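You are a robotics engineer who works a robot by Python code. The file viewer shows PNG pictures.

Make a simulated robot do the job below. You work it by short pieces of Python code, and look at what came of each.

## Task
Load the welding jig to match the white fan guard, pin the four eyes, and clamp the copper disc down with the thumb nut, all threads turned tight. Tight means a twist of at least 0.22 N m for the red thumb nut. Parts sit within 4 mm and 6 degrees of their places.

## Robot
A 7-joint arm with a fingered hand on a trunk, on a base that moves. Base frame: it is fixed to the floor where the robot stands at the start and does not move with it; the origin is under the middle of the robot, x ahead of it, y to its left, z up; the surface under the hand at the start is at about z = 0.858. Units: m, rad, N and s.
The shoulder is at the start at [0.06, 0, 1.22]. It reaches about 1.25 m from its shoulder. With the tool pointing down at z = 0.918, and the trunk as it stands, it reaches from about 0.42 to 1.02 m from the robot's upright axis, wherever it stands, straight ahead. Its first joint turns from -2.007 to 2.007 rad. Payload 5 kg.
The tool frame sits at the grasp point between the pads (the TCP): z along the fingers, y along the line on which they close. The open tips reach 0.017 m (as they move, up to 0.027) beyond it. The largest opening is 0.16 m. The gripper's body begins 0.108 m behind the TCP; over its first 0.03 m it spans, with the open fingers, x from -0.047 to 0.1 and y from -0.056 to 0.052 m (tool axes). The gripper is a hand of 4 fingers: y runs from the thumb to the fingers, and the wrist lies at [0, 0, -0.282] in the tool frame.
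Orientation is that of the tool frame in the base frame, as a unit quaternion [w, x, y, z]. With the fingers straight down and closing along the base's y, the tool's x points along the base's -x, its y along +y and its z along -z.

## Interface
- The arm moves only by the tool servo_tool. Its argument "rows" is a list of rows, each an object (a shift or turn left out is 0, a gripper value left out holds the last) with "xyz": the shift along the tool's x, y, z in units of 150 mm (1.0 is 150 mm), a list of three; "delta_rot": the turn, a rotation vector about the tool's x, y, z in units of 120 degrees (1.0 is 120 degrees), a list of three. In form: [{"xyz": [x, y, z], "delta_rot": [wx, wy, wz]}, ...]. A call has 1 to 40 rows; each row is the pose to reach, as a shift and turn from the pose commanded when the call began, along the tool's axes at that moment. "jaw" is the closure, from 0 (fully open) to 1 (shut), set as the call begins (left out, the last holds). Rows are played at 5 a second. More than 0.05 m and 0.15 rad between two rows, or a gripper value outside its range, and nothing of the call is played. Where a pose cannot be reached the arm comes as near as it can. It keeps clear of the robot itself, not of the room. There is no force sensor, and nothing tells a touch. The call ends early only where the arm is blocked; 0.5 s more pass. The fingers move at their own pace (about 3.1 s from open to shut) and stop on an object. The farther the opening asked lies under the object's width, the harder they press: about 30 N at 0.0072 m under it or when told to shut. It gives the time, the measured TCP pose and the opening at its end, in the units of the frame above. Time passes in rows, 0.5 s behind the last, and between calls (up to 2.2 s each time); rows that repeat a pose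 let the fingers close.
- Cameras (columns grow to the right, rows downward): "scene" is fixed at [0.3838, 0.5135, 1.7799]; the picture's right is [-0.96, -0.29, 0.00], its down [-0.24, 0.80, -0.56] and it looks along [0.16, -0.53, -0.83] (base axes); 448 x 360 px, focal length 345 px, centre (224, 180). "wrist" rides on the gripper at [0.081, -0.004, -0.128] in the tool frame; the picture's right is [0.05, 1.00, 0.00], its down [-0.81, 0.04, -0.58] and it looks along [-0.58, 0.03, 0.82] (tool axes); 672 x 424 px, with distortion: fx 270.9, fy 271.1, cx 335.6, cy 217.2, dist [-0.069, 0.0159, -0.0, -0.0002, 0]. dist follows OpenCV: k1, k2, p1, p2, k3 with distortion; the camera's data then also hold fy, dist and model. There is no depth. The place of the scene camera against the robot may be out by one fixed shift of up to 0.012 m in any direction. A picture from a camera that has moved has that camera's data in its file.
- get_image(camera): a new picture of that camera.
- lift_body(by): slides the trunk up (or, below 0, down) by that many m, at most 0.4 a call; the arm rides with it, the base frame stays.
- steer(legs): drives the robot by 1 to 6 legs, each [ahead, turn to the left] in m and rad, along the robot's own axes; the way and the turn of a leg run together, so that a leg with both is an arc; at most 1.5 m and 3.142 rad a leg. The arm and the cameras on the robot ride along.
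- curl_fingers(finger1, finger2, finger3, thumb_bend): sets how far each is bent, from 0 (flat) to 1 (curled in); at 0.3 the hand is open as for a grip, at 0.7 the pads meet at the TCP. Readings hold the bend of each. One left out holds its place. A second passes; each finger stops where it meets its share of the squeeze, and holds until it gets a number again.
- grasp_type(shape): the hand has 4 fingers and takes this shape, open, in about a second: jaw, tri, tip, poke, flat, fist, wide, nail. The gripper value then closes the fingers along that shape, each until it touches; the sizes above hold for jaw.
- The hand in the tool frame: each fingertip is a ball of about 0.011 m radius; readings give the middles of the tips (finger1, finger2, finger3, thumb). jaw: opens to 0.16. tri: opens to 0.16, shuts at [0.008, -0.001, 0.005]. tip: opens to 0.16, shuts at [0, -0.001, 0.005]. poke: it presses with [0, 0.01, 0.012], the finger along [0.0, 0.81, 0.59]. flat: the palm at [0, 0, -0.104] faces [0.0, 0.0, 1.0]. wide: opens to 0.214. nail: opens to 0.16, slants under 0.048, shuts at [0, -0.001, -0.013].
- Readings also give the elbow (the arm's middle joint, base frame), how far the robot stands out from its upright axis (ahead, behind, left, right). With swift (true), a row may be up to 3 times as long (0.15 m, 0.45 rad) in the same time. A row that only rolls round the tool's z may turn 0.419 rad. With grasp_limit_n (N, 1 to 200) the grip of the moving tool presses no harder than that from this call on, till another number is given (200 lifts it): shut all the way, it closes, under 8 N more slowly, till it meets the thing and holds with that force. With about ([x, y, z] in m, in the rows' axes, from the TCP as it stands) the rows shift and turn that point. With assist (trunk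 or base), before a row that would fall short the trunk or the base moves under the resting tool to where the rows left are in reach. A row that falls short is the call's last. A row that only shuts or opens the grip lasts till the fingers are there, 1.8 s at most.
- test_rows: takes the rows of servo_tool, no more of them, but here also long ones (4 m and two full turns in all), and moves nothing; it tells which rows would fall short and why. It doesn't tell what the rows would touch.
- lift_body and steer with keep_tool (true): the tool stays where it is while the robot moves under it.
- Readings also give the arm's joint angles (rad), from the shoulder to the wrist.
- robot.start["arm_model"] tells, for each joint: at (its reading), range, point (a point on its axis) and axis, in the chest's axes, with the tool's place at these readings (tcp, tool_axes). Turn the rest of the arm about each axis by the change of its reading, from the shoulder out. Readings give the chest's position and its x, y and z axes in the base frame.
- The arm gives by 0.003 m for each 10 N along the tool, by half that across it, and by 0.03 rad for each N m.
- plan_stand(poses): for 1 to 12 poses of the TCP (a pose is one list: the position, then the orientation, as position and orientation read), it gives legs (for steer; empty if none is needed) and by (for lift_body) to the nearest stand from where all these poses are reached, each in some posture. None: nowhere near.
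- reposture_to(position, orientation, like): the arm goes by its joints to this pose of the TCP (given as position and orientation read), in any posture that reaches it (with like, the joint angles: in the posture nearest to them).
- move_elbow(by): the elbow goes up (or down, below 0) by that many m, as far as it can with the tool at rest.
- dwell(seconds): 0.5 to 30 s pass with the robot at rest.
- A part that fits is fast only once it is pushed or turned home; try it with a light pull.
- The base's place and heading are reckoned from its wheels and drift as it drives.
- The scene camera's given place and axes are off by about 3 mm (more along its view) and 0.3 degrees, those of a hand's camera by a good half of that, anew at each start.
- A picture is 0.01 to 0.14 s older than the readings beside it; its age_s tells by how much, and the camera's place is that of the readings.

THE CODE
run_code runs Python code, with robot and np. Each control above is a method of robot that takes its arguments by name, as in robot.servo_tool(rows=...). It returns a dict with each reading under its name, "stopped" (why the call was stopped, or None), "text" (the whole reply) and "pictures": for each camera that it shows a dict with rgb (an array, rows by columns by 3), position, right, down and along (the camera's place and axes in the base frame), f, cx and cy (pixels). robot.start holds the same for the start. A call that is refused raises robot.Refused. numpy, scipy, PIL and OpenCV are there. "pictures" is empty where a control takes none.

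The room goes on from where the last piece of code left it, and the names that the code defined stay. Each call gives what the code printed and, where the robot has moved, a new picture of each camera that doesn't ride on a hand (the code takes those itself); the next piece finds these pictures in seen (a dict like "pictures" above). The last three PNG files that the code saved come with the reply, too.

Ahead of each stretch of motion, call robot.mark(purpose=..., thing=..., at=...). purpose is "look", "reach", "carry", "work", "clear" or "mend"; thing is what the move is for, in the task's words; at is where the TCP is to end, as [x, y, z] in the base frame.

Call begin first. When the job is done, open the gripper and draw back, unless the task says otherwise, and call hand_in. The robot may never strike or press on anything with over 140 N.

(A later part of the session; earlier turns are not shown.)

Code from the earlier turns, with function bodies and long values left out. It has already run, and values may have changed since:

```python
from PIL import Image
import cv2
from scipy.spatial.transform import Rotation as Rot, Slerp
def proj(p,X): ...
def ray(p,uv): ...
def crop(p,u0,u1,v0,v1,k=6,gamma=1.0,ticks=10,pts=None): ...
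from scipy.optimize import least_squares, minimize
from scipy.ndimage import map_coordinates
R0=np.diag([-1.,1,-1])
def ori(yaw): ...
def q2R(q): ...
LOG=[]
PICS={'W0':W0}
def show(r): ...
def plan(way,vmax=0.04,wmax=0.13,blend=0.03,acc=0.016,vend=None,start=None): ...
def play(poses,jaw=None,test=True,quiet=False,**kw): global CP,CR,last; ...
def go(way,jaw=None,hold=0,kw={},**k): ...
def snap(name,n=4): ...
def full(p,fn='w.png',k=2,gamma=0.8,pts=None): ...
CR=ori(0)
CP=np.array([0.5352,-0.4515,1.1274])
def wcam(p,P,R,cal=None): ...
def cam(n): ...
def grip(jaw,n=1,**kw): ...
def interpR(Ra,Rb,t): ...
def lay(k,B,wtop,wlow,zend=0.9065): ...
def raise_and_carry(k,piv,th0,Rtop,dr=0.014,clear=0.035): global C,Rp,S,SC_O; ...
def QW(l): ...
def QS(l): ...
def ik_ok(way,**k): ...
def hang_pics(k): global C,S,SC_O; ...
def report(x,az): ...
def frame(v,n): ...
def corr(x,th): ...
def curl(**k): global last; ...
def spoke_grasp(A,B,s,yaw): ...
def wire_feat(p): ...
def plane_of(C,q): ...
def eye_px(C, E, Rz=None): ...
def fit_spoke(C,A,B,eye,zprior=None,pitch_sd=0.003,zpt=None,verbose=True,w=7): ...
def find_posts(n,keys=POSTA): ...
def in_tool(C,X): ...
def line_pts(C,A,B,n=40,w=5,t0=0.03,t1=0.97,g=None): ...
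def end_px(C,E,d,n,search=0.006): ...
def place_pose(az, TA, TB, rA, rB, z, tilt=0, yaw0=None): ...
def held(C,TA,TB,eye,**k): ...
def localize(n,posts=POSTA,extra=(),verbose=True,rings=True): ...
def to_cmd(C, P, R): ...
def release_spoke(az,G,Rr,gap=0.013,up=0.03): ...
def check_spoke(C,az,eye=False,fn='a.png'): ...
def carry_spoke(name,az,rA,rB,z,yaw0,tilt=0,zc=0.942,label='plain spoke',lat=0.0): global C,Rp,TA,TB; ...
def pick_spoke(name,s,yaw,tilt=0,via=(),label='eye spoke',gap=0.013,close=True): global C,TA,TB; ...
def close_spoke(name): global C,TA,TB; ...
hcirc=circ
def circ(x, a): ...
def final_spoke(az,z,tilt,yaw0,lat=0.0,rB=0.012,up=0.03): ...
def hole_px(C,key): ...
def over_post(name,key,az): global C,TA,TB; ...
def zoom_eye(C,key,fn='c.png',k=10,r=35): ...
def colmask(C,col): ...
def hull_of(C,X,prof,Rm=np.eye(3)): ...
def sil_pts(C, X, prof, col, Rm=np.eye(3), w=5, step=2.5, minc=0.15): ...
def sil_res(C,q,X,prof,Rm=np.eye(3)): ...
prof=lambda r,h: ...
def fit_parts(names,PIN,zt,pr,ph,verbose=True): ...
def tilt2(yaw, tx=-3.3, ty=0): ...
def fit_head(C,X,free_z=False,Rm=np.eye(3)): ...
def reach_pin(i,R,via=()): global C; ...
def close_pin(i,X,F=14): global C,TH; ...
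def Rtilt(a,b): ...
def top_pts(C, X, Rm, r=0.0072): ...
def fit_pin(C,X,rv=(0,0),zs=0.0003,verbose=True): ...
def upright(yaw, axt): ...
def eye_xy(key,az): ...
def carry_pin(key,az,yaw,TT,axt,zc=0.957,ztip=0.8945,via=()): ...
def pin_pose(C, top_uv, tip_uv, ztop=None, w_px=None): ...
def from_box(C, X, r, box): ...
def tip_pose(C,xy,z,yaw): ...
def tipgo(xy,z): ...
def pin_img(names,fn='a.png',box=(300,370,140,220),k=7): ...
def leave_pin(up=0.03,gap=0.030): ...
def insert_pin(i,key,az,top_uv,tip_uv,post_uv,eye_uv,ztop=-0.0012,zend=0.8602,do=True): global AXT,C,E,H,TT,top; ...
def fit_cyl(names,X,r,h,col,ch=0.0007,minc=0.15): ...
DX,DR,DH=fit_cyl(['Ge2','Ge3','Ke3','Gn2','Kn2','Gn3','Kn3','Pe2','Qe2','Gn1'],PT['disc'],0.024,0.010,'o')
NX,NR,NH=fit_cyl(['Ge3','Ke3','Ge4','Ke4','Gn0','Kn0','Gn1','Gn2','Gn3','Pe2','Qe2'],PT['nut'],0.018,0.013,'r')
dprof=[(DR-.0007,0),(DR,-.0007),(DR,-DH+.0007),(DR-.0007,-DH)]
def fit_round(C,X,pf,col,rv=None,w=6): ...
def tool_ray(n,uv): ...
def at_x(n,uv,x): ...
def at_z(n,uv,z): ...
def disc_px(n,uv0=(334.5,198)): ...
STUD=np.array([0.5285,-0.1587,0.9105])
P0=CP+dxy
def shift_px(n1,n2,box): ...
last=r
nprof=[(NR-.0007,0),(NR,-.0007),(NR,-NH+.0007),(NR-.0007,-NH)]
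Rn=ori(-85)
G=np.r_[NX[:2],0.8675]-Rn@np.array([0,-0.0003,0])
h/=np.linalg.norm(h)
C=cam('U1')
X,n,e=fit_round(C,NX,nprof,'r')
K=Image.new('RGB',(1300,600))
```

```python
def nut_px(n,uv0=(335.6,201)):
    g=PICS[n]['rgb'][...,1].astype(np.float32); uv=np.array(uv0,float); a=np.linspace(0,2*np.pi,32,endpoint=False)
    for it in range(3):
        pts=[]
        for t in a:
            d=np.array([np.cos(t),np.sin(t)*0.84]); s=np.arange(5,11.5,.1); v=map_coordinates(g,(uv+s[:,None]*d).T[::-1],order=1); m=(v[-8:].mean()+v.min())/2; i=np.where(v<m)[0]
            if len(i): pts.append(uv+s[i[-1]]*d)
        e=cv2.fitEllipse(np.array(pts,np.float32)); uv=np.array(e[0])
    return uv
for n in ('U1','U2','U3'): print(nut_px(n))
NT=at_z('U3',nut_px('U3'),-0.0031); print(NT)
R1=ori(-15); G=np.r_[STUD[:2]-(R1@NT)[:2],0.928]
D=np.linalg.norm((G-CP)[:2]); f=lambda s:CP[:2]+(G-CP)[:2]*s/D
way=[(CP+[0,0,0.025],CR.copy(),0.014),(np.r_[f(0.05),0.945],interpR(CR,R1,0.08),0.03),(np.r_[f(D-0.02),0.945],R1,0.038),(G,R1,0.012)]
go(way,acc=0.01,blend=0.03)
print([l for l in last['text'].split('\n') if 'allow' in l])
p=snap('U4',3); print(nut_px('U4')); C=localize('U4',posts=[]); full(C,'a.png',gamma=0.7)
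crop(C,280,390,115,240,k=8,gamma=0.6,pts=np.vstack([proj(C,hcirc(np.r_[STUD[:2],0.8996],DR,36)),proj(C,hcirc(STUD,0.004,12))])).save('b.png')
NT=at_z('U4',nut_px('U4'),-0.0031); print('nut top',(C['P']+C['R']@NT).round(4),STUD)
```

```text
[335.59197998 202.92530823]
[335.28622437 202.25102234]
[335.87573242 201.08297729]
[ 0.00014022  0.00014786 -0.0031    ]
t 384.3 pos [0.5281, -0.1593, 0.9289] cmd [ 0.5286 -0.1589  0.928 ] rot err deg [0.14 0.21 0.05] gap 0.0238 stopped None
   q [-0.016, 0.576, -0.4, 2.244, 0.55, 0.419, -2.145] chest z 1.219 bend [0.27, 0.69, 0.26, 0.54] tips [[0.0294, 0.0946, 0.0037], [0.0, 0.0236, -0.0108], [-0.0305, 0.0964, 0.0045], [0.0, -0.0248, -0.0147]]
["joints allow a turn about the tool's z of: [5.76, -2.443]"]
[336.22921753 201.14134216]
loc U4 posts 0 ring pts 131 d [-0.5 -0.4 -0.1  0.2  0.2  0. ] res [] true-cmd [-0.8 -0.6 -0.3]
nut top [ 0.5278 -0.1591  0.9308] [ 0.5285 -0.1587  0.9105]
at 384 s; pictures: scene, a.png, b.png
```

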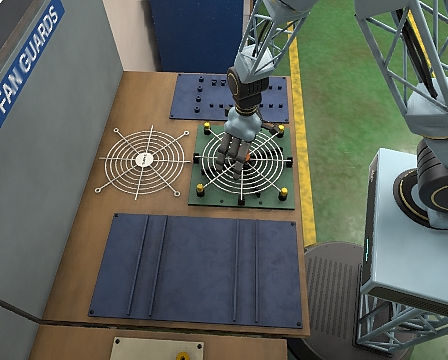

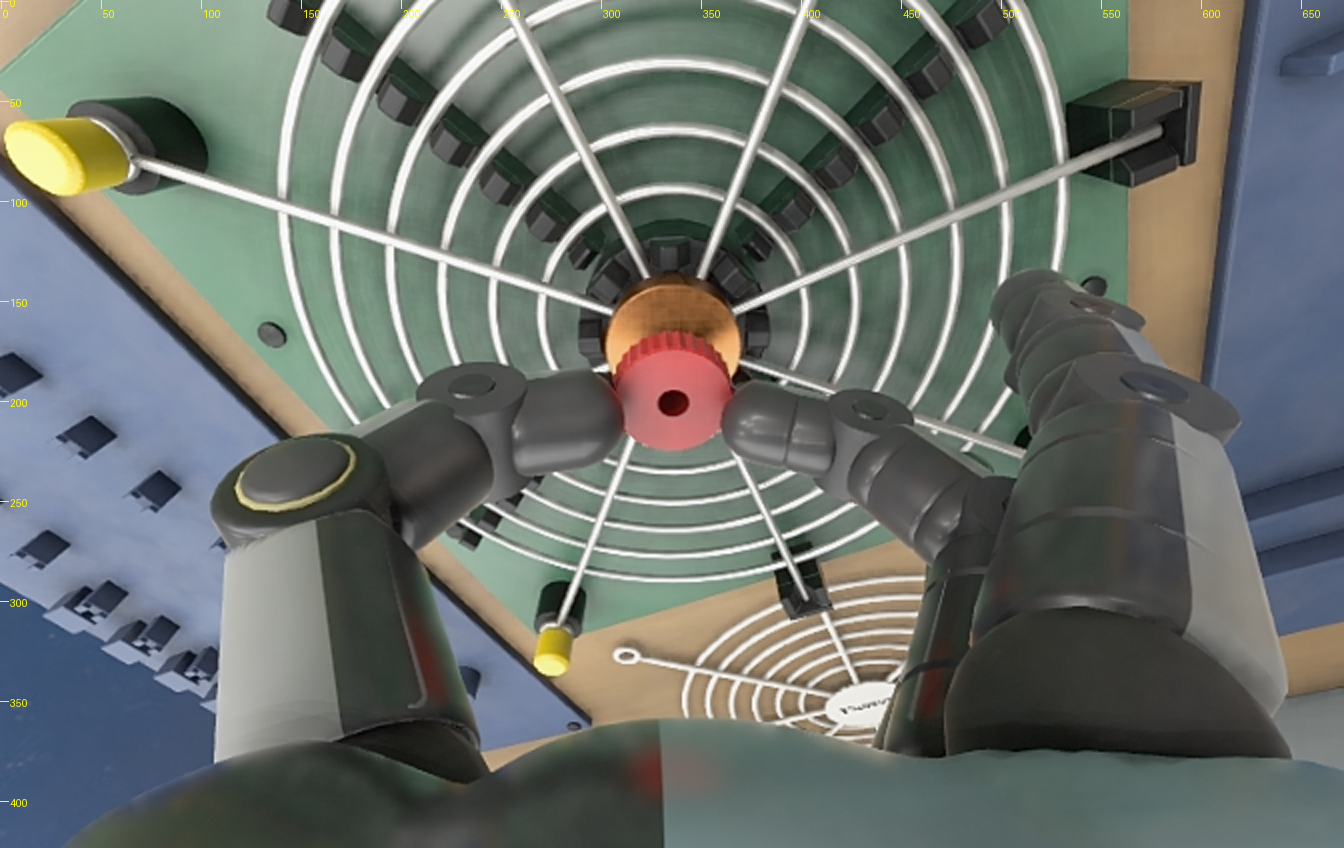

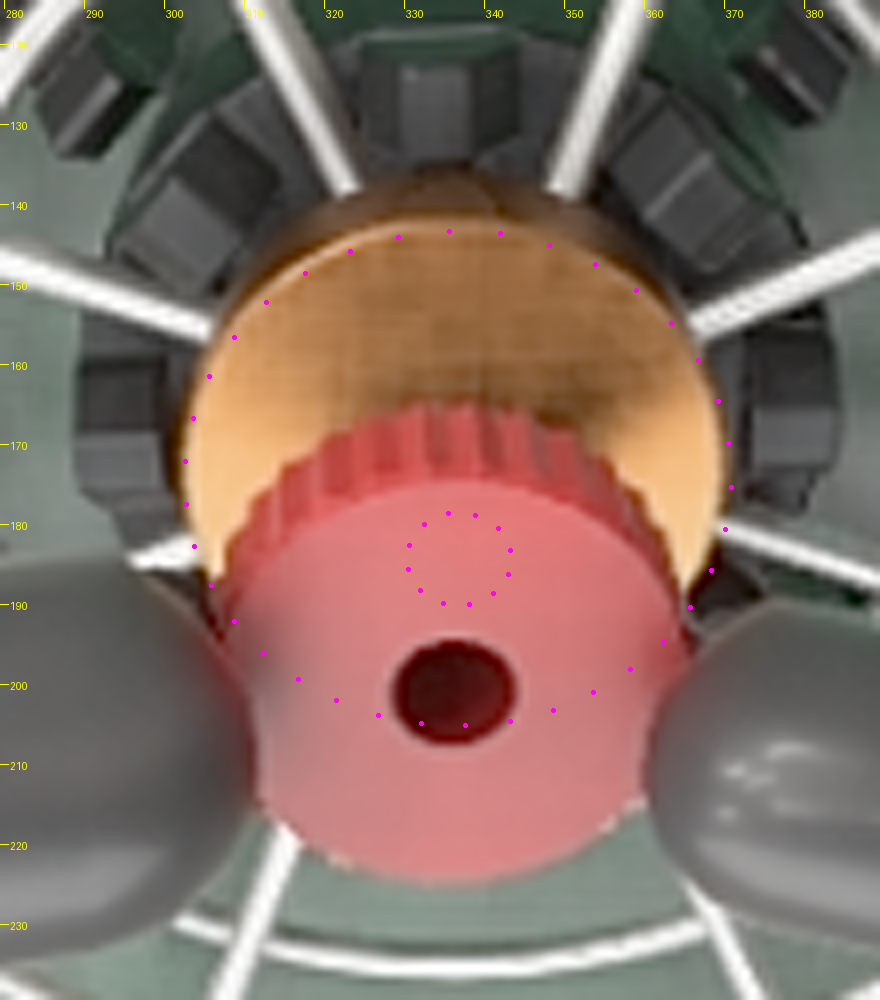

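```python
Nw=C['P']+C['R']@NT; P0=CP+np.r_[STUD[:2]-Nw[:2],0]+[-0.0002,0,0]
robot.mark(purpose='work',thing='red thumb nut',at=[P0[0],P0[1],0.911])
go([(P0-[0,0,0.0035],CR.copy(),0.004),(P0-[0,0,0.0075],CR.copy(),0.002)],acc=0.003,blend=0.001)
p=snap('U5',3); print(nut_px('U5')); C=localize('U5',posts=[]); pin_img(['U4','U5'],box=(280,390,125,250),k=6)
```

```text
t 385.4 pos [0.529, -0.1592, 0.9195] cmd [ 0.5291 -0.1585  0.9205] rot err deg [0.14 0.21 0.05] gap 0.0238 stopped None
   q [-0.003, 0.59, -0.384, 2.241, 0.559, 0.407, -2.152] chest z 1.219 bend [0.27, 0.69, 0.26, 0.54] tips [[0.0294, 0.0946, 0.0037], [0.0, 0.0236, -0.0108], [-0.0305, 0.0964, 0.0045], [0.0, -0.0248, -0.0147]]
[336.22692871 201.14698792]
loc U5 posts 0 ring pts 130 d [-0.4 -0.2 -0.1  0.3  0.2  0. ] res [] true-cmd [-0.2 -0.6 -0.4]
at 385 s; pictures: scene, a.png
```

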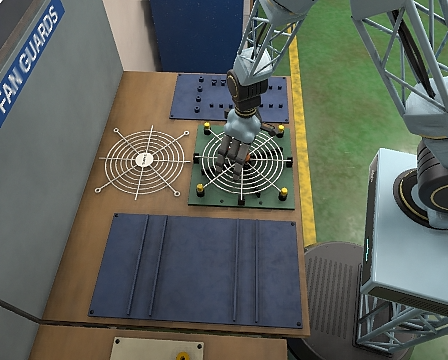

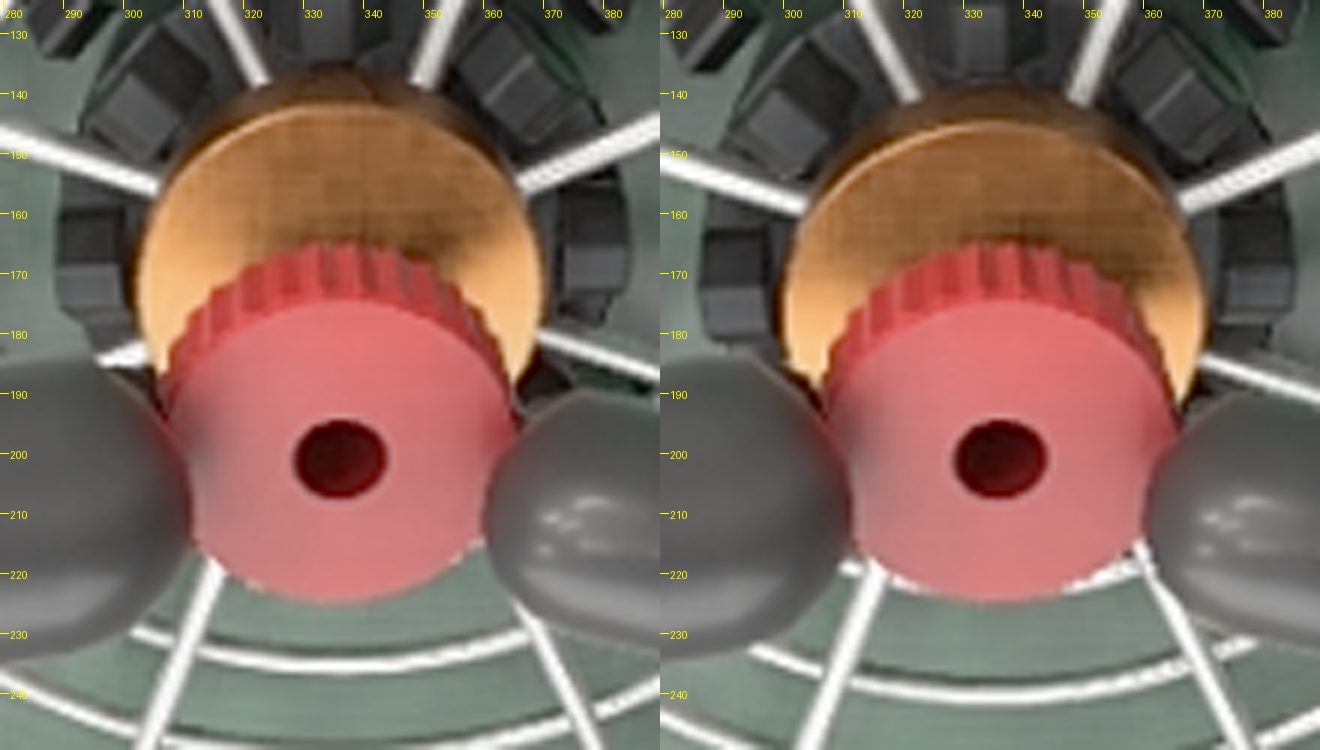

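```python
go([(CP-[0,0,0.003]+[-0.0003,0.0002,0],CR.copy(),0.002)],acc=0.003)
p=snap('U6',3); print(nut_px('U6')); C=localize('U6',posts=[]); print(C['P'].round(4)); pin_img(['U5','U6'],box=(280,390,125,250),k=6)
```

```text
t 386.3 pos [0.5295, -0.1588, 0.9174] cmd [ 0.5288 -0.1583  0.9175] rot err deg [0.14 0.21 0.05] gap 0.0238 stopped None
   q [0.003, 0.593, -0.377, 2.243, 0.562, 0.398, -2.155] chest z 1.219 bend [0.27, 0.69, 0.26, 0.54] tips [[0.0294, 0.0946, 0.0037], [0.0, 0.0236, -0.0108], [-0.0305, 0.0964, 0.0045], [0.0, -0.0248, -0.0147]]
[336.24130249 201.13194275]
loc U6 posts 0 ring pts 122 d [-0.9  0.7 -0.5  0.7  0.2  0. ] res [] true-cmd [-0.6 -0.5 -0.5]
[ 0.5281 -0.1587  0.917 ]
at 386 s; pictures: scene, a.png
```

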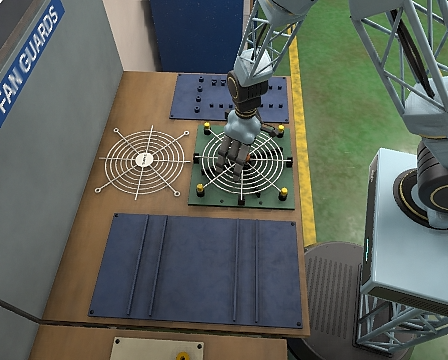

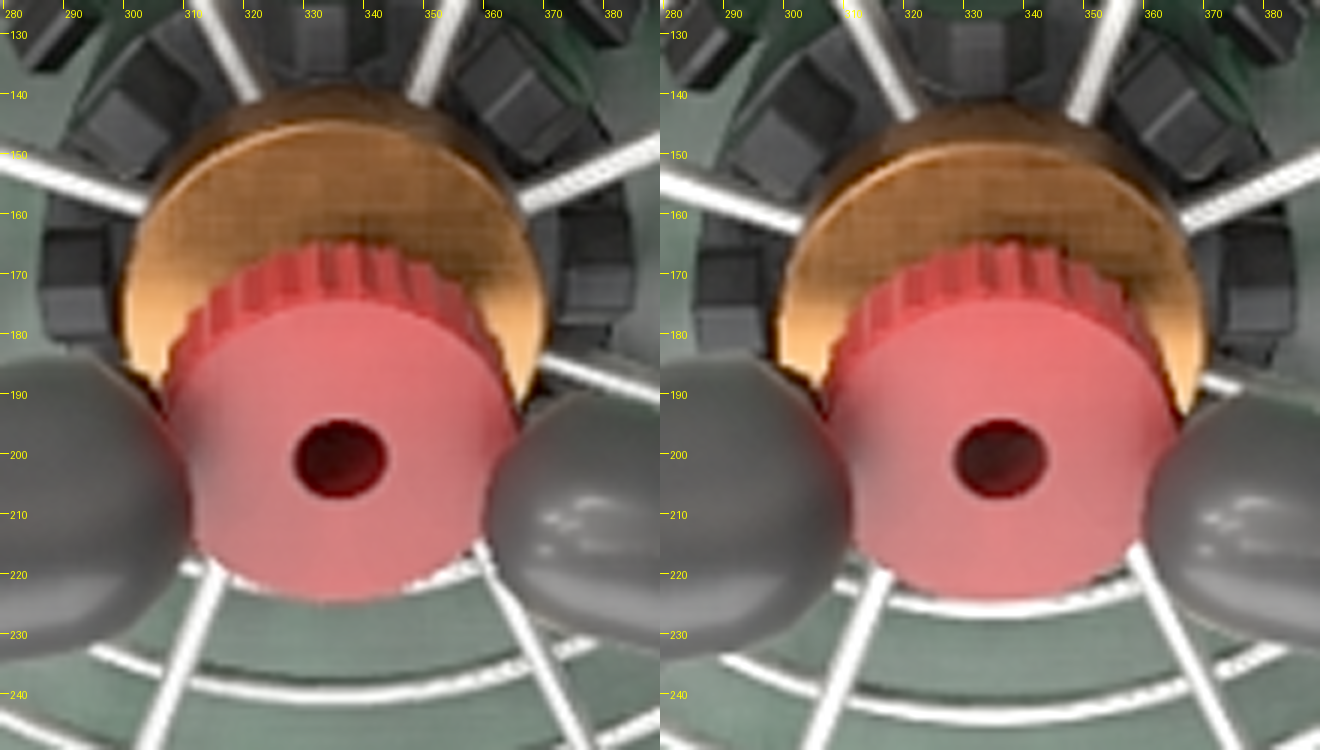

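```python
go([(CP-[0,0,0.003]+[0.0002,0,0],CR.copy(),0.002)],acc=0.003)
p=snap('U7',3); print(nut_px('U7')); C=localize('U7',posts=[]); print(C['P'].round(4)); pin_img(['U6','U7'],box=(280,390,125,250),k=6)
```

```text
t 386.9 pos [0.5289, -0.1594, 0.9169] cmd [ 0.529  -0.1583  0.9145] rot err deg [0.14 0.21 0.05] gap 0.0241 stopped None
   q [0.005, 0.595, -0.374, 2.243, 0.564, 0.398, -2.155] chest z 1.2191 bend [0.27, 0.69, 0.26, 0.54] tips [[0.0294, 0.0946, 0.0037], [0.0004, 0.0222, -0.0119], [-0.0305, 0.0964, 0.0045], [0.0, -0.0248, -0.0147]]
[335.87503052 201.12626648]
loc U7 posts 0 ring pts 130 d [-0.4  0.3 -0.2  0.6  0.1  0. ] res [] true-cmd [-0.6 -0.6  2. ]
[ 0.5284 -0.1589  0.9165]
at 387 s; pictures: scene, a.png
```

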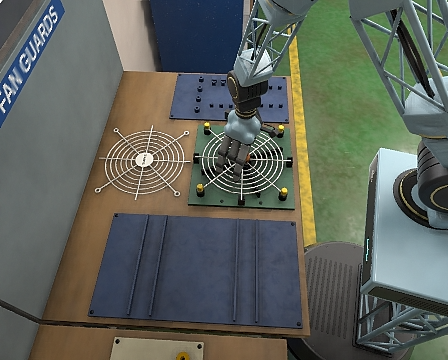

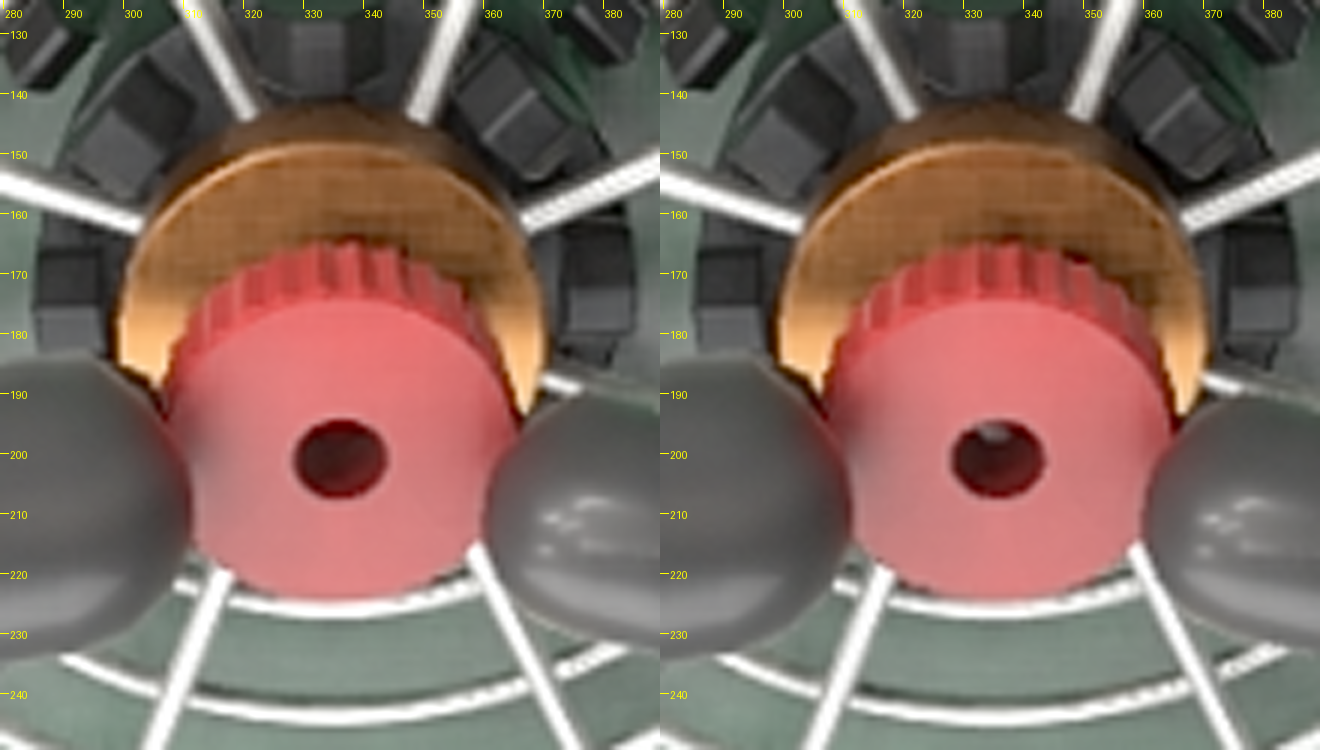

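```python
def roll(deg,jaw=None,vmax=0.33,acc=0.11,pre=0,post=0,**kw):
    # pure roll about the tool's z (positive = clockwise seen from above)
    global CP,CR,last
    A=np.radians(abs(deg)); s=np.linspace(0,A,2001); v=np.minimum(vmax,np.minimum(np.sqrt((acc*.5)**2+2*acc*s),np.sqrt((acc*.3)**2+2*acc*(A-s))))
    T=np.r_[0,np.cumsum(s[1]*2/(v[1:]+v[:-1]))]; n=int(np.ceil(T[-1])); a=np.sign(deg)*np.interp(np.arange(1,n+1)*T[-1]/n,T,s); a=np.r_[[0]*pre,a,[a[-1]]*post]
    rows=[{'xyz':[0,0,0],'delta_rot':[0,0,float(x/np.radians(120))]} for x in a]
    t=robot.test_rows(rows=rows)['text']
    if 'every row is in reach' not in t: raise RuntimeError(t)
    k=dict(rows=rows,**kw)
    if jaw is not None: k['jaw']=float(jaw)
    r=robot.servo_tool(**k); last=r; CR=CR@Rot.from_rotvec([0,0,a[-1]]).as_matrix(); LOG.append((CP.copy(),CR.copy(),{k:v for k,v in r.items() if k!='pictures'})); show(r)
    print('   ',[l for l in r['text'].split('\n') if 'allow' in l])
    if r['stopped']: print('STOPPED',r['text']); raise RuntimeError('stopped')
roll(310,vmax=0.27)
p=snap('U8',3); print(nut_px('U8')); C=localize('U8',posts=[]); print(C['P'].round(4)); pin_img(['U7','U8'],box=(280,390,125,250),k=6); full(C,'b.png',gamma=0.7)
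```

```text
t 391.7 pos [0.5287, -0.1586, 0.916] cmd [ 0.529  -0.1583  0.9145] rot err deg [-0.04 -0.25 -0.56] gap 0.0245 stopped None
   q [-0.621, 1.087, -1.206, 2.248, 1.379, 1.004, 2.627] chest z 1.2189 bend [0.27, 0.69, 0.26, 0.54] tips [[0.0294, 0.0946, 0.0037], [0.0004, 0.0222, -0.0119], [-0.0305, 0.0964, 0.0045], [0.0, -0.0248, -0.0147]]
    ["joints allow a turn about the tool's z of: [0.349, -6.283]"]
[335.90386963 200.87892151]
loc U8 posts 0 ring pts 126 d [-0.5  0.3 -0.1  0.5  0.2 -0. ] res [] true-cmd [-0.6 -0.5  0.7]
[ 0.5283 -0.1588  0.9152]
at 392 s; pictures: scene, a.png, b.png
```

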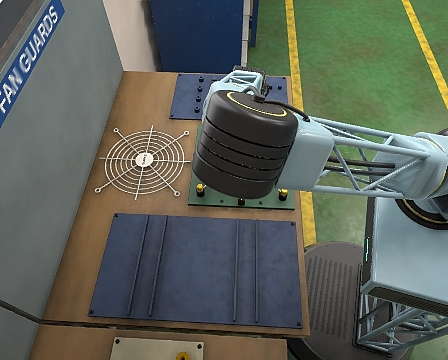

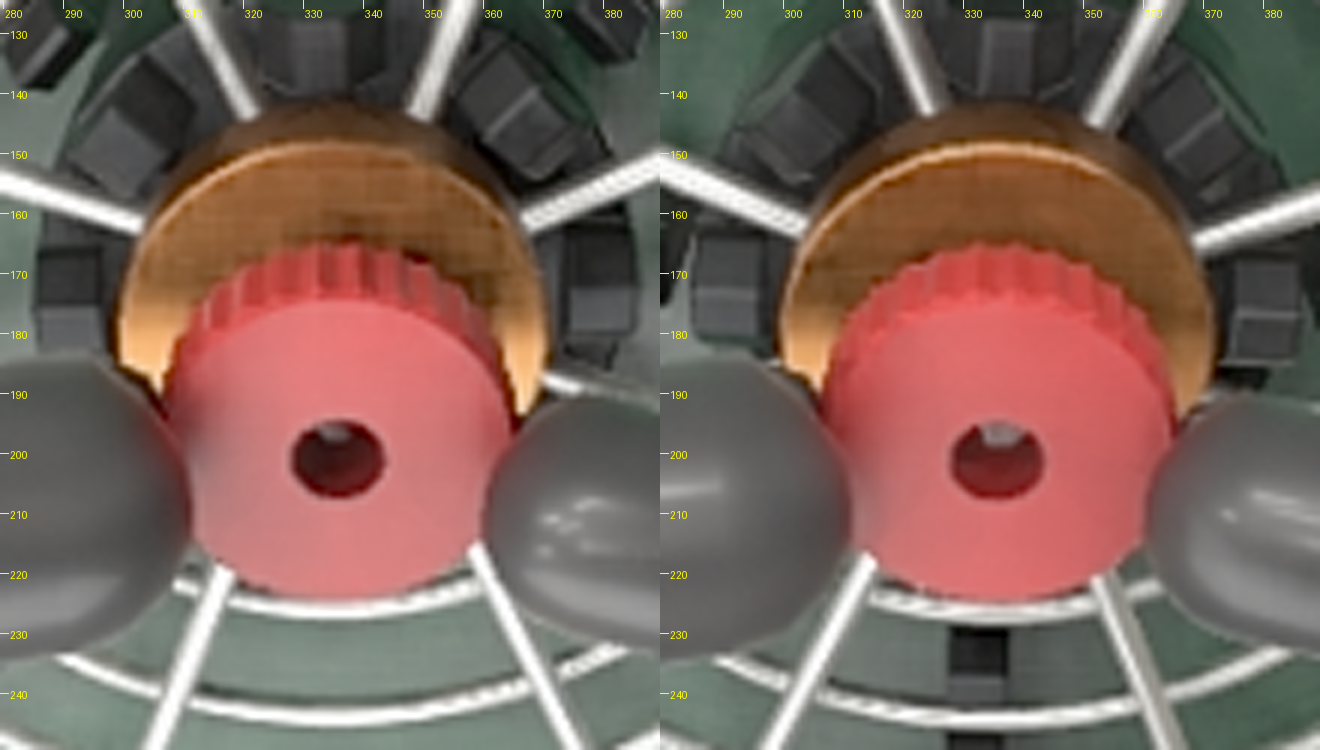

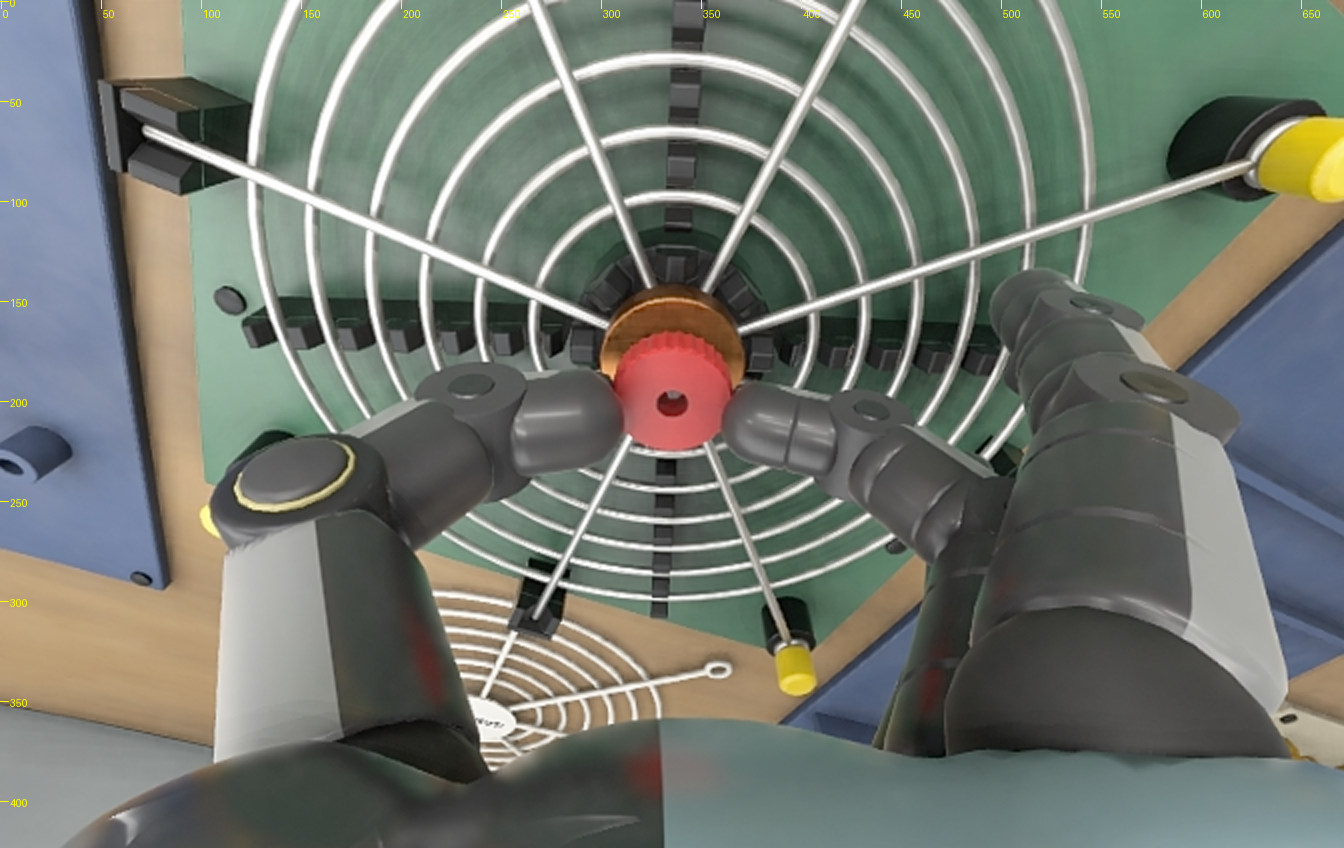

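```python
def stroke(name,back,fwd,dz,F):
    global C
    roll(-back,jaw=1-0.036/0.16,vmax=0.41,acc=0.14,pre=1)
    p=snap(name+'a',2); Ca=localize(name+'a',posts=[],verbose=False); uv=nut_px(name+'a')
    d=ray(Ca,uv); t=np.linalg.lstsq(d[:2,None],STUD[:2]-Ca['position'][:2],rcond=None)[0][0]; print('open: nut px',uv.round(1),'nut top',(Ca['position']+t*d).round(4),'tcp',Ca['P'].round(4))
    play([(CP-[0,0,dz],CR.copy())]*2,jaw=1-0.012/0.16,grasp_limit_n=F,test=False)
    p=snap(name+'b',2)
    roll(fwd,vmax=0.33)
    p=snap(name+'c',3); C=localize(name+'c',posts=[],verbose=False); uv=nut_px(name+'c'); print('end: nut px',uv.round(1),'tcp',C['P'].round(4))
    pin_img([name+'a',name+'b',name+'c'],box=(280,390,125,250),k=5)
stroke('V2',340,345,0.0,14)
```

```text
t 397.0 pos [0.5283, -0.16, 0.9152] cmd [ 0.529  -0.1583  0.9145] rot err deg [-0.11 -0.01  0.06] gap 0.0355 stopped None
   q [0.089, 0.583, -0.274, 2.244, 0.428, 0.358, -2.557] chest z 1.219 bend [0.02, 0.66, 0.02, 0.51] tips [[0.0301, 0.1241, -0.0143], [-0.0007, 0.0278, -0.0122], [-0.0299, 0.1248, -0.0143], [0.0003, -0.0309, -0.0146]]
    ["joints allow a turn about the tool's z of: [6.283, -1.92]"]
open: nut px [337.7 202.6] nut top [ 0.5285 -0.1587  0.9182] tcp [ 0.5289 -0.1598  0.9137]
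t 398.4 pos [0.5288, -0.1589, 0.9146] cmd [ 0.529  -0.1583  0.9145] rot err deg [-0.23 -0.03 -0.07] gap 0.0258 stopped None
   q [0.087, 0.583, -0.274, 2.246, 0.429, 0.36, -2.553] chest z 1.2191 bend [0.11, 0.69, 0.13, 0.54] tips [[0.0306, 0.114, -0.0062], [0.0, 0.0225, -0.0119], [-0.03, 0.1109, -0.0049], [0.0009, -0.0261, -0.0139]]
t 403.0 pos [0.5287, -0.159, 0.9145] cmd [ 0.529  -0.1583  0.9145] rot err deg [-0.08 -0.14 -0.2 ] gap 0.0239 stopped None
   q [-0.627, 1.107, -1.213, 2.246, 1.391, 1.018, 2.71] chest z 1.2206 bend [0.27, 0.69, 0.27, 0.55] tips [[0.0309, 0.0951, 0.004], [0.0002, 0.023, -0.0108], [-0.0302, 0.0954, 0.0046], [0.0003, -0.0252, -0.0128]]
    ["joints allow a turn about the tool's z of: [0.175, -6.283]"]
end: nut px [335.9 197.5] tcp [ 0.5286 -0.1587  0.9144]
at 403 s; pictures: scene, a.png
```

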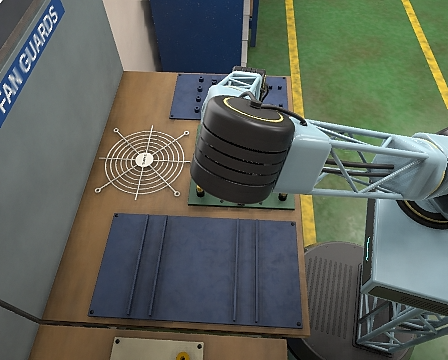

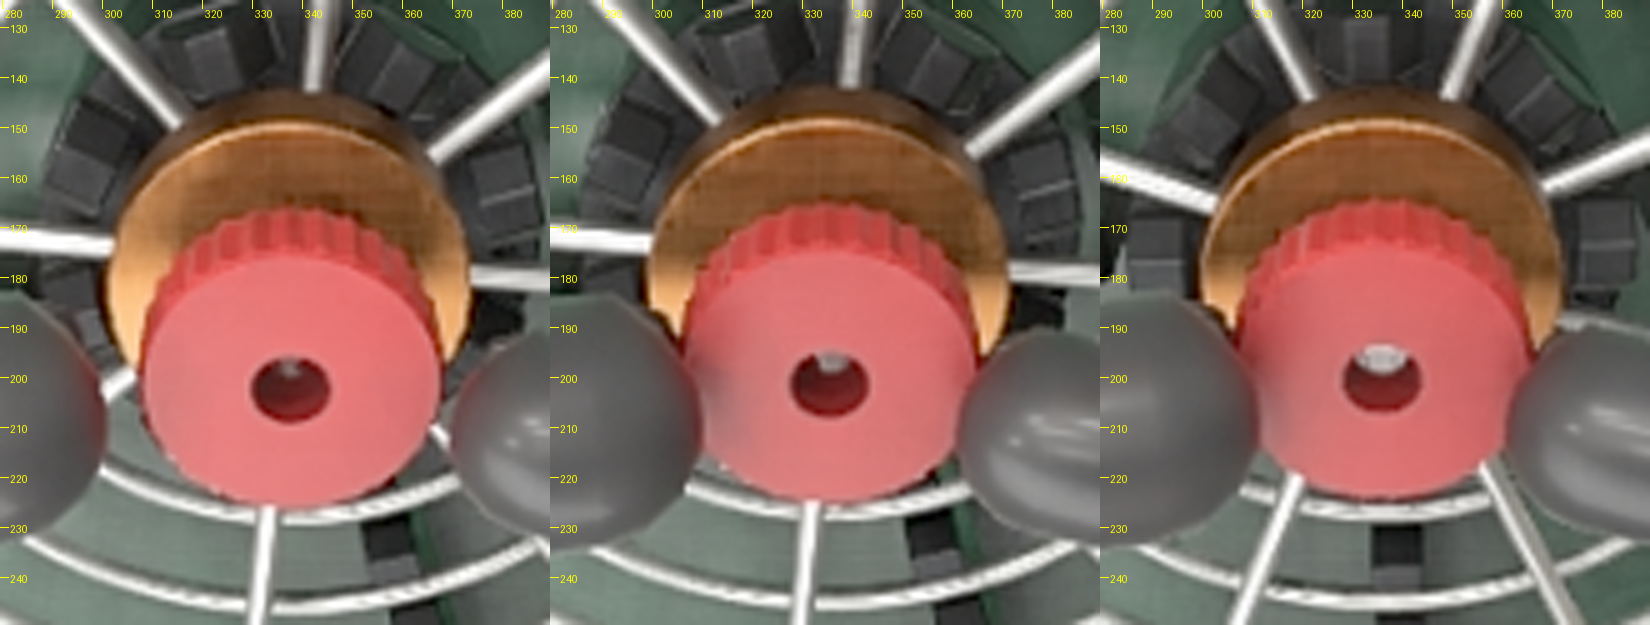

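```python
stroke('V3',350,350,0.0015,14)
```

```text
t 408.6 pos [0.5276, -0.1589, 0.9148] cmd [ 0.529  -0.1583  0.9145] rot err deg [-0.19 -0.27  0.04] gap 0.0346 stopped None
   q [0.084, 0.583, -0.279, 2.248, 0.445, 0.356, -2.66] chest z 1.2197 bend [0.01, 0.66, 0.03, 0.5] tips [[0.0302, 0.1247, -0.0151], [-0.0007, 0.0276, -0.011], [-0.0295, 0.1225, -0.0133], [-0.0001, -0.0315, -0.0142]]
    ["joints allow a turn about the tool's z of: [6.283, -1.92]"]
open: nut px [335.6 198.6] nut top [ 0.5284 -0.1585  0.9139] tcp [ 0.5282 -0.1586  0.914 ]
t 409.5 pos [0.5274, -0.1582, 0.9134] cmd [ 0.529  -0.1583  0.913 ] rot err deg [-0.21 -0.15 -0.19] gap 0.0258 stopped None
   q [0.086, 0.586, -0.278, 2.25, 0.449, 0.354, -2.658] chest z 1.2198 bend [0.04, 0.7, 0.05, 0.53] tips [[0.0298, 0.1222, -0.0134], [0.0, 0.022, -0.0128], [-0.0301, 0.119, -0.0101], [-0.0001, -0.0263, -0.0133]]
t 414.2 pos [0.5274, -0.1585, 0.9136] cmd [ 0.529  -0.1583  0.913 ] rot err deg [-0.06  0.22 -0.45] gap 0.0227 stopped None
   q [-0.627, 1.112, -1.215, 2.244, 1.389, 1.025, 2.716] chest z 1.2201 bend [0.27, 0.7, 0.26, 0.54] tips [[0.0306, 0.0941, 0.0031], [-0.0001, 0.022, -0.0112], [-0.0297, 0.0971, 0.0041], [-0.0001, -0.0263, -0.0133]]
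    ["joints allow a turn about the tool's z of: [0.349, -6.283]"]
end: nut px [334.4 197.9] tcp [ 0.5278 -0.1581  0.913 ]
at 414 s; pictures: scene, a.png
```

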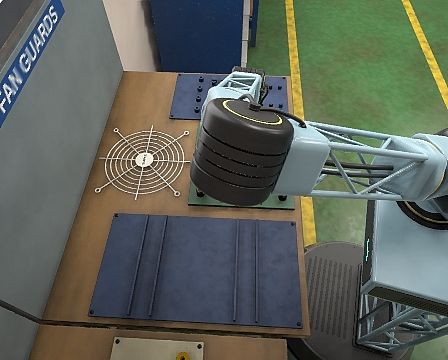

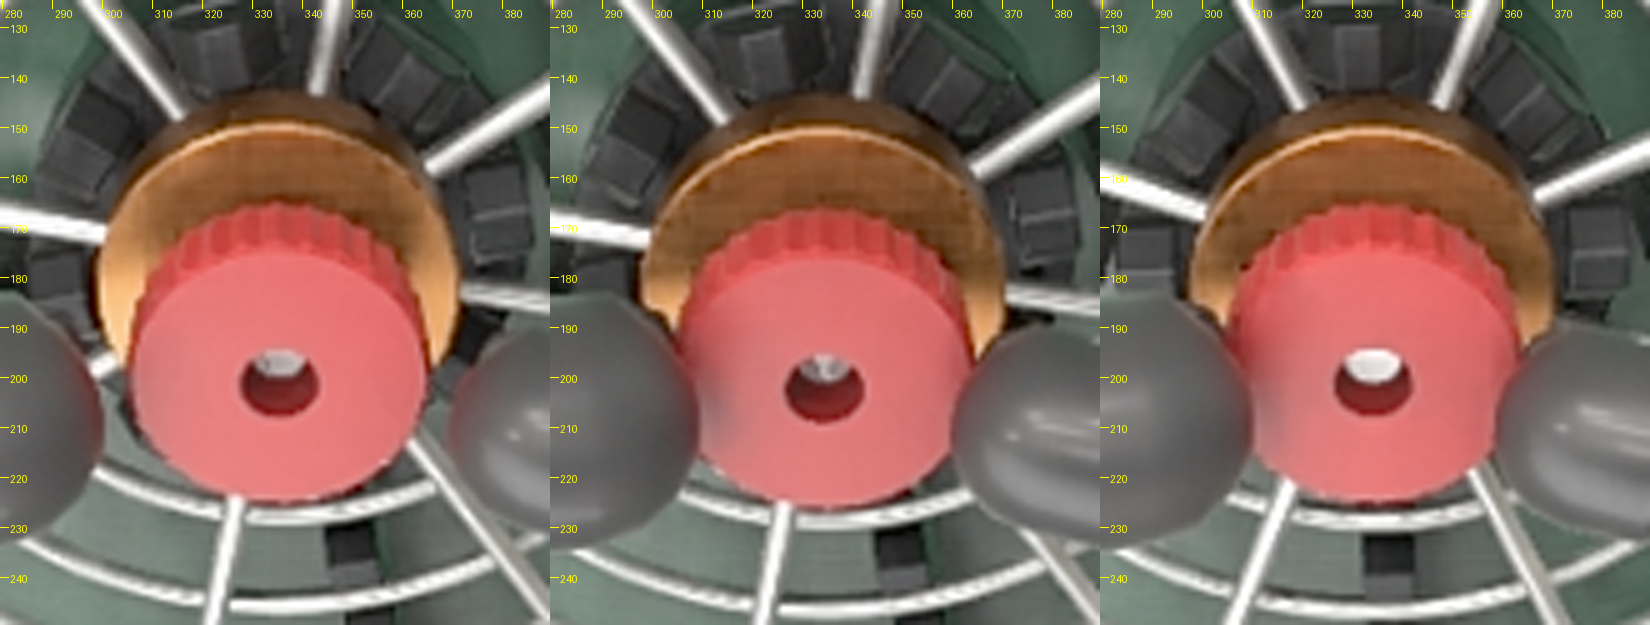

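```python
stroke('V4',350,355,0.0012,22)
```

```text
t 419.9 pos [0.5302, -0.159, 0.9132] cmd [ 0.529  -0.1583  0.913 ] rot err deg [-0.13  0.09  0.04] gap 0.0361 stopped None
   q [0.068, 0.588, -0.297, 2.246, 0.469, 0.361, -2.681] chest z 1.2197 bend [0.01, 0.65, 0.01, 0.51] tips [[0.0293, 0.1238, -0.0152], [0.001, 0.0286, -0.0111], [-0.0297, 0.1245, -0.0152], [-0.0002, -0.0309, -0.0138]]
    ["joints allow a turn about the tool's z of: [6.283, -1.92]"]
open: nut px [335.6 197.6] nut top [ 0.5285 -0.1586  0.9127] tcp [ 0.5286 -0.1586  0.9133]
t 420.8 pos [0.5281, -0.1583, 0.9124] cmd [ 0.529  -0.1583  0.9118] rot err deg [-0.09 -0.13 -0.3 ] gap 0.0263 stopped None
   q [0.07, 0.59, -0.295, 2.248, 0.471, 0.358, -2.679] chest z 1.2197 bend [0.04, 0.7, 0.03, 0.53] tips [[0.0297, 0.1217, -0.012], [-0.0004, 0.0233, -0.0119], [-0.0293, 0.1221, -0.0118], [0.0007, -0.0274, -0.014]]
t 425.6 pos [0.528, -0.1584, 0.9124] cmd [ 0.529  -0.1583  0.9118] rot err deg [ 0.    0.   -0.51] gap 0.0228 stopped None
   q [-0.628, 1.114, -1.218, 2.246, 1.395, 1.026, 2.798] chest z 1.2183 bend [0.27, 0.69, 0.27, 0.54] tips [[0.0294, 0.0946, 0.0052], [0.0007, 0.0233, -0.0116], [-0.0293, 0.0949, 0.005], [0.0001, -0.0259, -0.0148]]
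    ["joints allow a turn about the tool's z of: [0.175, -6.283]"]
end: nut px [334.3 197.8] tcp [ 0.5281 -0.1581  0.9119]
at 426 s; pictures: scene, a.png
```

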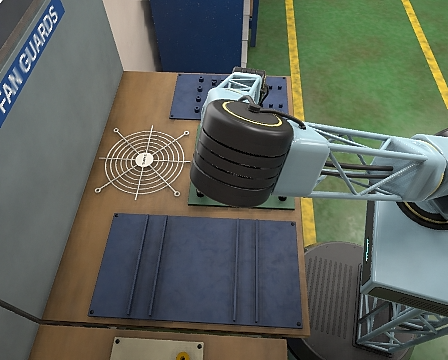

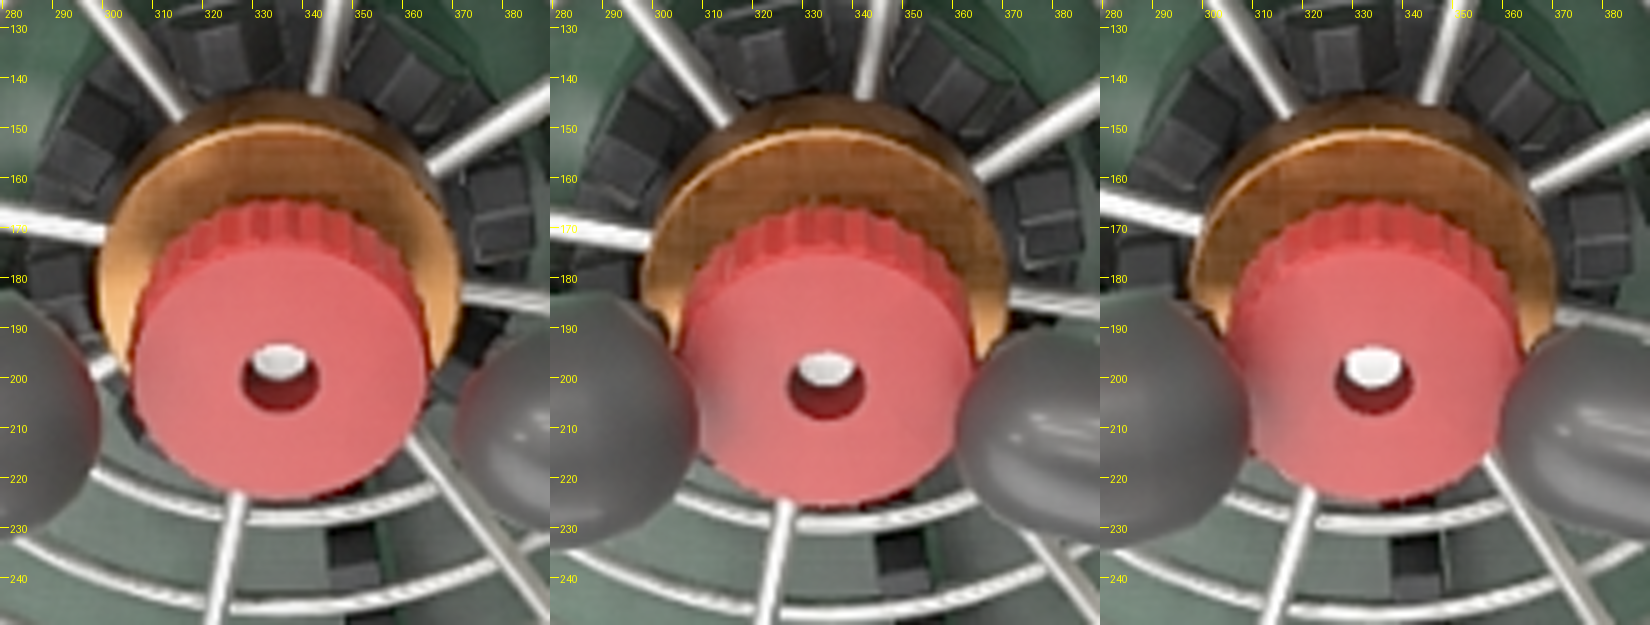

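```python
def hole_c(n,uv0=(335,201)):
    a=PICS[n]['rgb'].astype(np.float32); uv=np.array(uv0,float); ang=np.radians(np.r_[np.linspace(-15,195,30)])
    g=a[...,1]
    for it in range(4):
        pts=[]
        for t in ang:
            d=np.array([np.cos(t),np.sin(t)*0.84]); s=np.arange(5.8,11,.1); v=map_coordinates(g,(uv+s[:,None]*d).T[::-1],order=1); m=(v[-8:].mean()+v.min())/2; i=np.where(v<m)[0]
            if len(i): pts.append(uv+s[i[-1]]*d)
        pts=np.array(pts); r=least_squares(lambda c:np.hypot(pts[:,0]-c[0],(pts[:,1]-c[1])/0.84)-7.85,uv,loss='soft_l1',f_scale=0.3); uv=r.x
    s=np.arange(-6,7,.05); v=np.mean([map_coordinates(g,[uv[1]+s,np.full_like(s,uv[0]+du)],order=1) for du in (-1,0,1)],0); m=(v.max()+v[(s>0)&(s<5.8)].min())/2; i=np.where((v>m)&(s<5.5))[0][-1]
    return uv,s[i]
def knurl(n,N=None,zt=None):
    uv,_=hole_c(n); o,d=tool_ray(n,uv); top=at_z(n,uv,-0.003); T=wcam(PICS[n],np.zeros(3),R0); a=PICS[n]['rgb'].astype(np.float32); m=cv2.GaussianBlur(a[...,0]-a[...,1]*1.0+a[...,2]*0.6,(0,0),0.5); m2=(a[...,2]/(a[...,1]+8))
    ph=np.radians(np.linspace(-48,48,193)); rad=[]
    for f in ph:
        rr=np.arange(0.0145,0.0200,0.0001); X=top+np.stack([rr*np.cos(f),rr*np.sin(f),0*rr+NH],-1); q=proj(T,X@R0.T); v=map_coordinates(m2,q.T[::-1],order=1); rad.append(np.clip((v-v[-6:].mean())/(v[:6].mean()-v[-6:].mean()),0,1).sum()*0.1)
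    rad=np.array(rad); rad-=np.polyval(np.polyfit(ph,rad,3),ph); w=np.hanning(len(ph)+40)[20:-20]
    F=lambda N:(w*rad*np.exp(-1j*N*ph)).sum()/w.sum()*2
    if N is None: return [(N,round(abs(F(N)),2)) for N in range(20,40,2)]
    z=F(N); return round(abs(z),2),round(np.degrees(-np.angle(z)/N),2)
print(knurl('V4b')); print(knurl('V3c'))
for n in ('U7','U8','V2a','V2b','V2c','V3a','V3b','V3c','V4a','V4b','V4c'):
    uv,s=hole_c(n); print(n,uv.round(1),'stud edge',round(s,2),'knurl',knurl(n,30))
```

```text
[(20, np.float64(0.05)), (22, np.float64(0.06)), (24, np.float64(0.04)), (26, np.float64(0.11)), (28, np.float64(0.2)), (30, np.float64(0.22)), (32, np.float64(0.11)), (34, np.float64(0.04)), (36, np.float64(0.08)), (38, np.float64(0.06))]
[(20, np.float64(0.02)), (22, np.float64(0.03)), (24, np.float64(0.02)), (26, np.float64(0.08)), (28, np.float64(0.17)), (30, np.float64(0.19)), (32, np.float64(0.14)), (34, np.float64(0.06)), (36, np.float64(0.01)), (38, np.float64(0.03))]
U7 [335.8 201.1] stud edge -3.9 knurl (np.float64(0.15), np.float64(3.17))
U8 [335.7 201.4] stud edge -2.65 knurl (np.float64(0.22), np.float64(3.09))
V2a [337.7 202.6] stud edge -2.9 knurl (np.float64(0.2), np.float64(-4.48))
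V2b [335.4 201.5] stud edge -2.7 knurl (np.float64(0.18), np.float64(-5.04))
V2c [335.9 200.5] stud edge -1.65 knurl (np.float64(0.17), np.float64(5.59))
V3a [335.4 201.3] stud edge -1.75 knurl (np.float64(0.17), np.float64(-3.75))
V3b [334.4 202.5] stud edge -2.0 knurl (np.float64(0.19), np.float64(-3.83))
V3c [334.1 201.2] stud edge -0.55 knurl (np.float64(0.19), np.float64(-4.48))
V4a [335.5 200.5] stud edge -0.5 knurl (np.float64(0.21), np.float64(-0.88))
V4b [334.8 202. ] stud edge -0.6 knurl (np.float64(0.22), np.float64(-1.2))
V4c [334.3 201. ] stud edge 0.7 knurl (np.float64(0.23), np.float64(-1.35))
at 426 s; pictures: none, as the robot has not moved
```

```python
def yaw_err(): return np.degrees(Rot.from_matrix(CR.T@q2R(last['orientation'])).as_rotvec()[2])
roll(-300,jaw=1-0.036/0.16,vmax=0.41,acc=0.14,pre=1)
p=snap('V5a',2)
play([(CP-[0,0,0.0008],CR.copy())]*3,jaw=1-0.010/0.16,grasp_limit_n=30,test=False)
p=snap('V5b',3); k0=knurl('V5b',30)[1]; print('start',hole_c('V5b'),k0,yaw_err())
tot=0; names=['V5b']
for i in range(4):
    roll(70,vmax=0.25,acc=0.1); tot+=70; n='V5_%d'%i; p=snap(n,3); names.append(n); uv,s=hole_c(n); k=knurl(n,30); dk=(k[1]-k0+6)%12-6
    print('turned',tot,'hole',uv.round(1),'stud edge',round(s,2),'knurl',k,'lag',round(dk,2),'yaw err',round(yaw_err(),2))
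    if abs(dk)>1.6 or yaw_err()<-0.95: break
pin_img(names[-3:],box=(280,390,140,245),k=5)
```

```text
t 430.6 pos [0.528, -0.1579, 0.9116] cmd [ 0.529  -0.1583  0.9118] rot err deg [-0.03 -0.11  0.31] gap 0.0358 stopped None
   q [-0.113, 0.637, -0.513, 2.246, 0.775, 0.431, -2.0] chest z 1.219 bend [0.01, 0.65, 0.02, 0.51] tips [[0.0305, 0.1257, -0.0145], [-0.0003, 0.0289, -0.0108], [-0.0296, 0.1229, -0.0131], [0.0009, -0.031, -0.0138]]
    ["joints allow a turn about the tool's z of: [5.411, -2.793]"]
t 432.1 pos [0.5282, -0.1576, 0.9118] cmd [ 0.529  -0.1583  0.911 ] rot err deg [-0.14 -0.07 -0.06] gap 0.0246 stopped None
   q [-0.113, 0.637, -0.513, 2.246, 0.777, 0.431, -1.997] chest z 1.219 bend [0.11, 0.69, 0.08, 0.54] tips [[0.0303, 0.1132, -0.006], [-0.0005, 0.0232, -0.0117], [-0.0299, 0.1179, -0.0093], [-0.0003, -0.0255, -0.0143]]
start (array([334.62775488, 201.26282276]), np.float64(1.049999999999975)) -1.36 0.056891319975235784
t 434.1 pos [0.5285, -0.1583, 0.9119] cmd [ 0.529  -0.1583  0.911 ] rot err deg [0.  0.  0.3] gap 0.0228 stopped None
   q [-0.333, 0.745, -0.784, 2.244, 1.052, 0.586, -1.012] chest z 1.2187 bend [0.21, 0.69, 0.23, 0.54] tips [[0.0308, 0.1019, 0.001], [-0.0005, 0.0232, -0.0117], [-0.0303, 0.1007, 0.0007], [0.0001, -0.0265, -0.0125]]
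    ["joints allow a turn about the tool's z of: [4.189, -4.014]"]
turned 70 hole [334.2 201. ] stud edge 1.4 knurl (np.float64(0.15), np.float64(0.29)) lag 1.65 yaw err -0.3
at 434 s; pictures: scene, a.png
```

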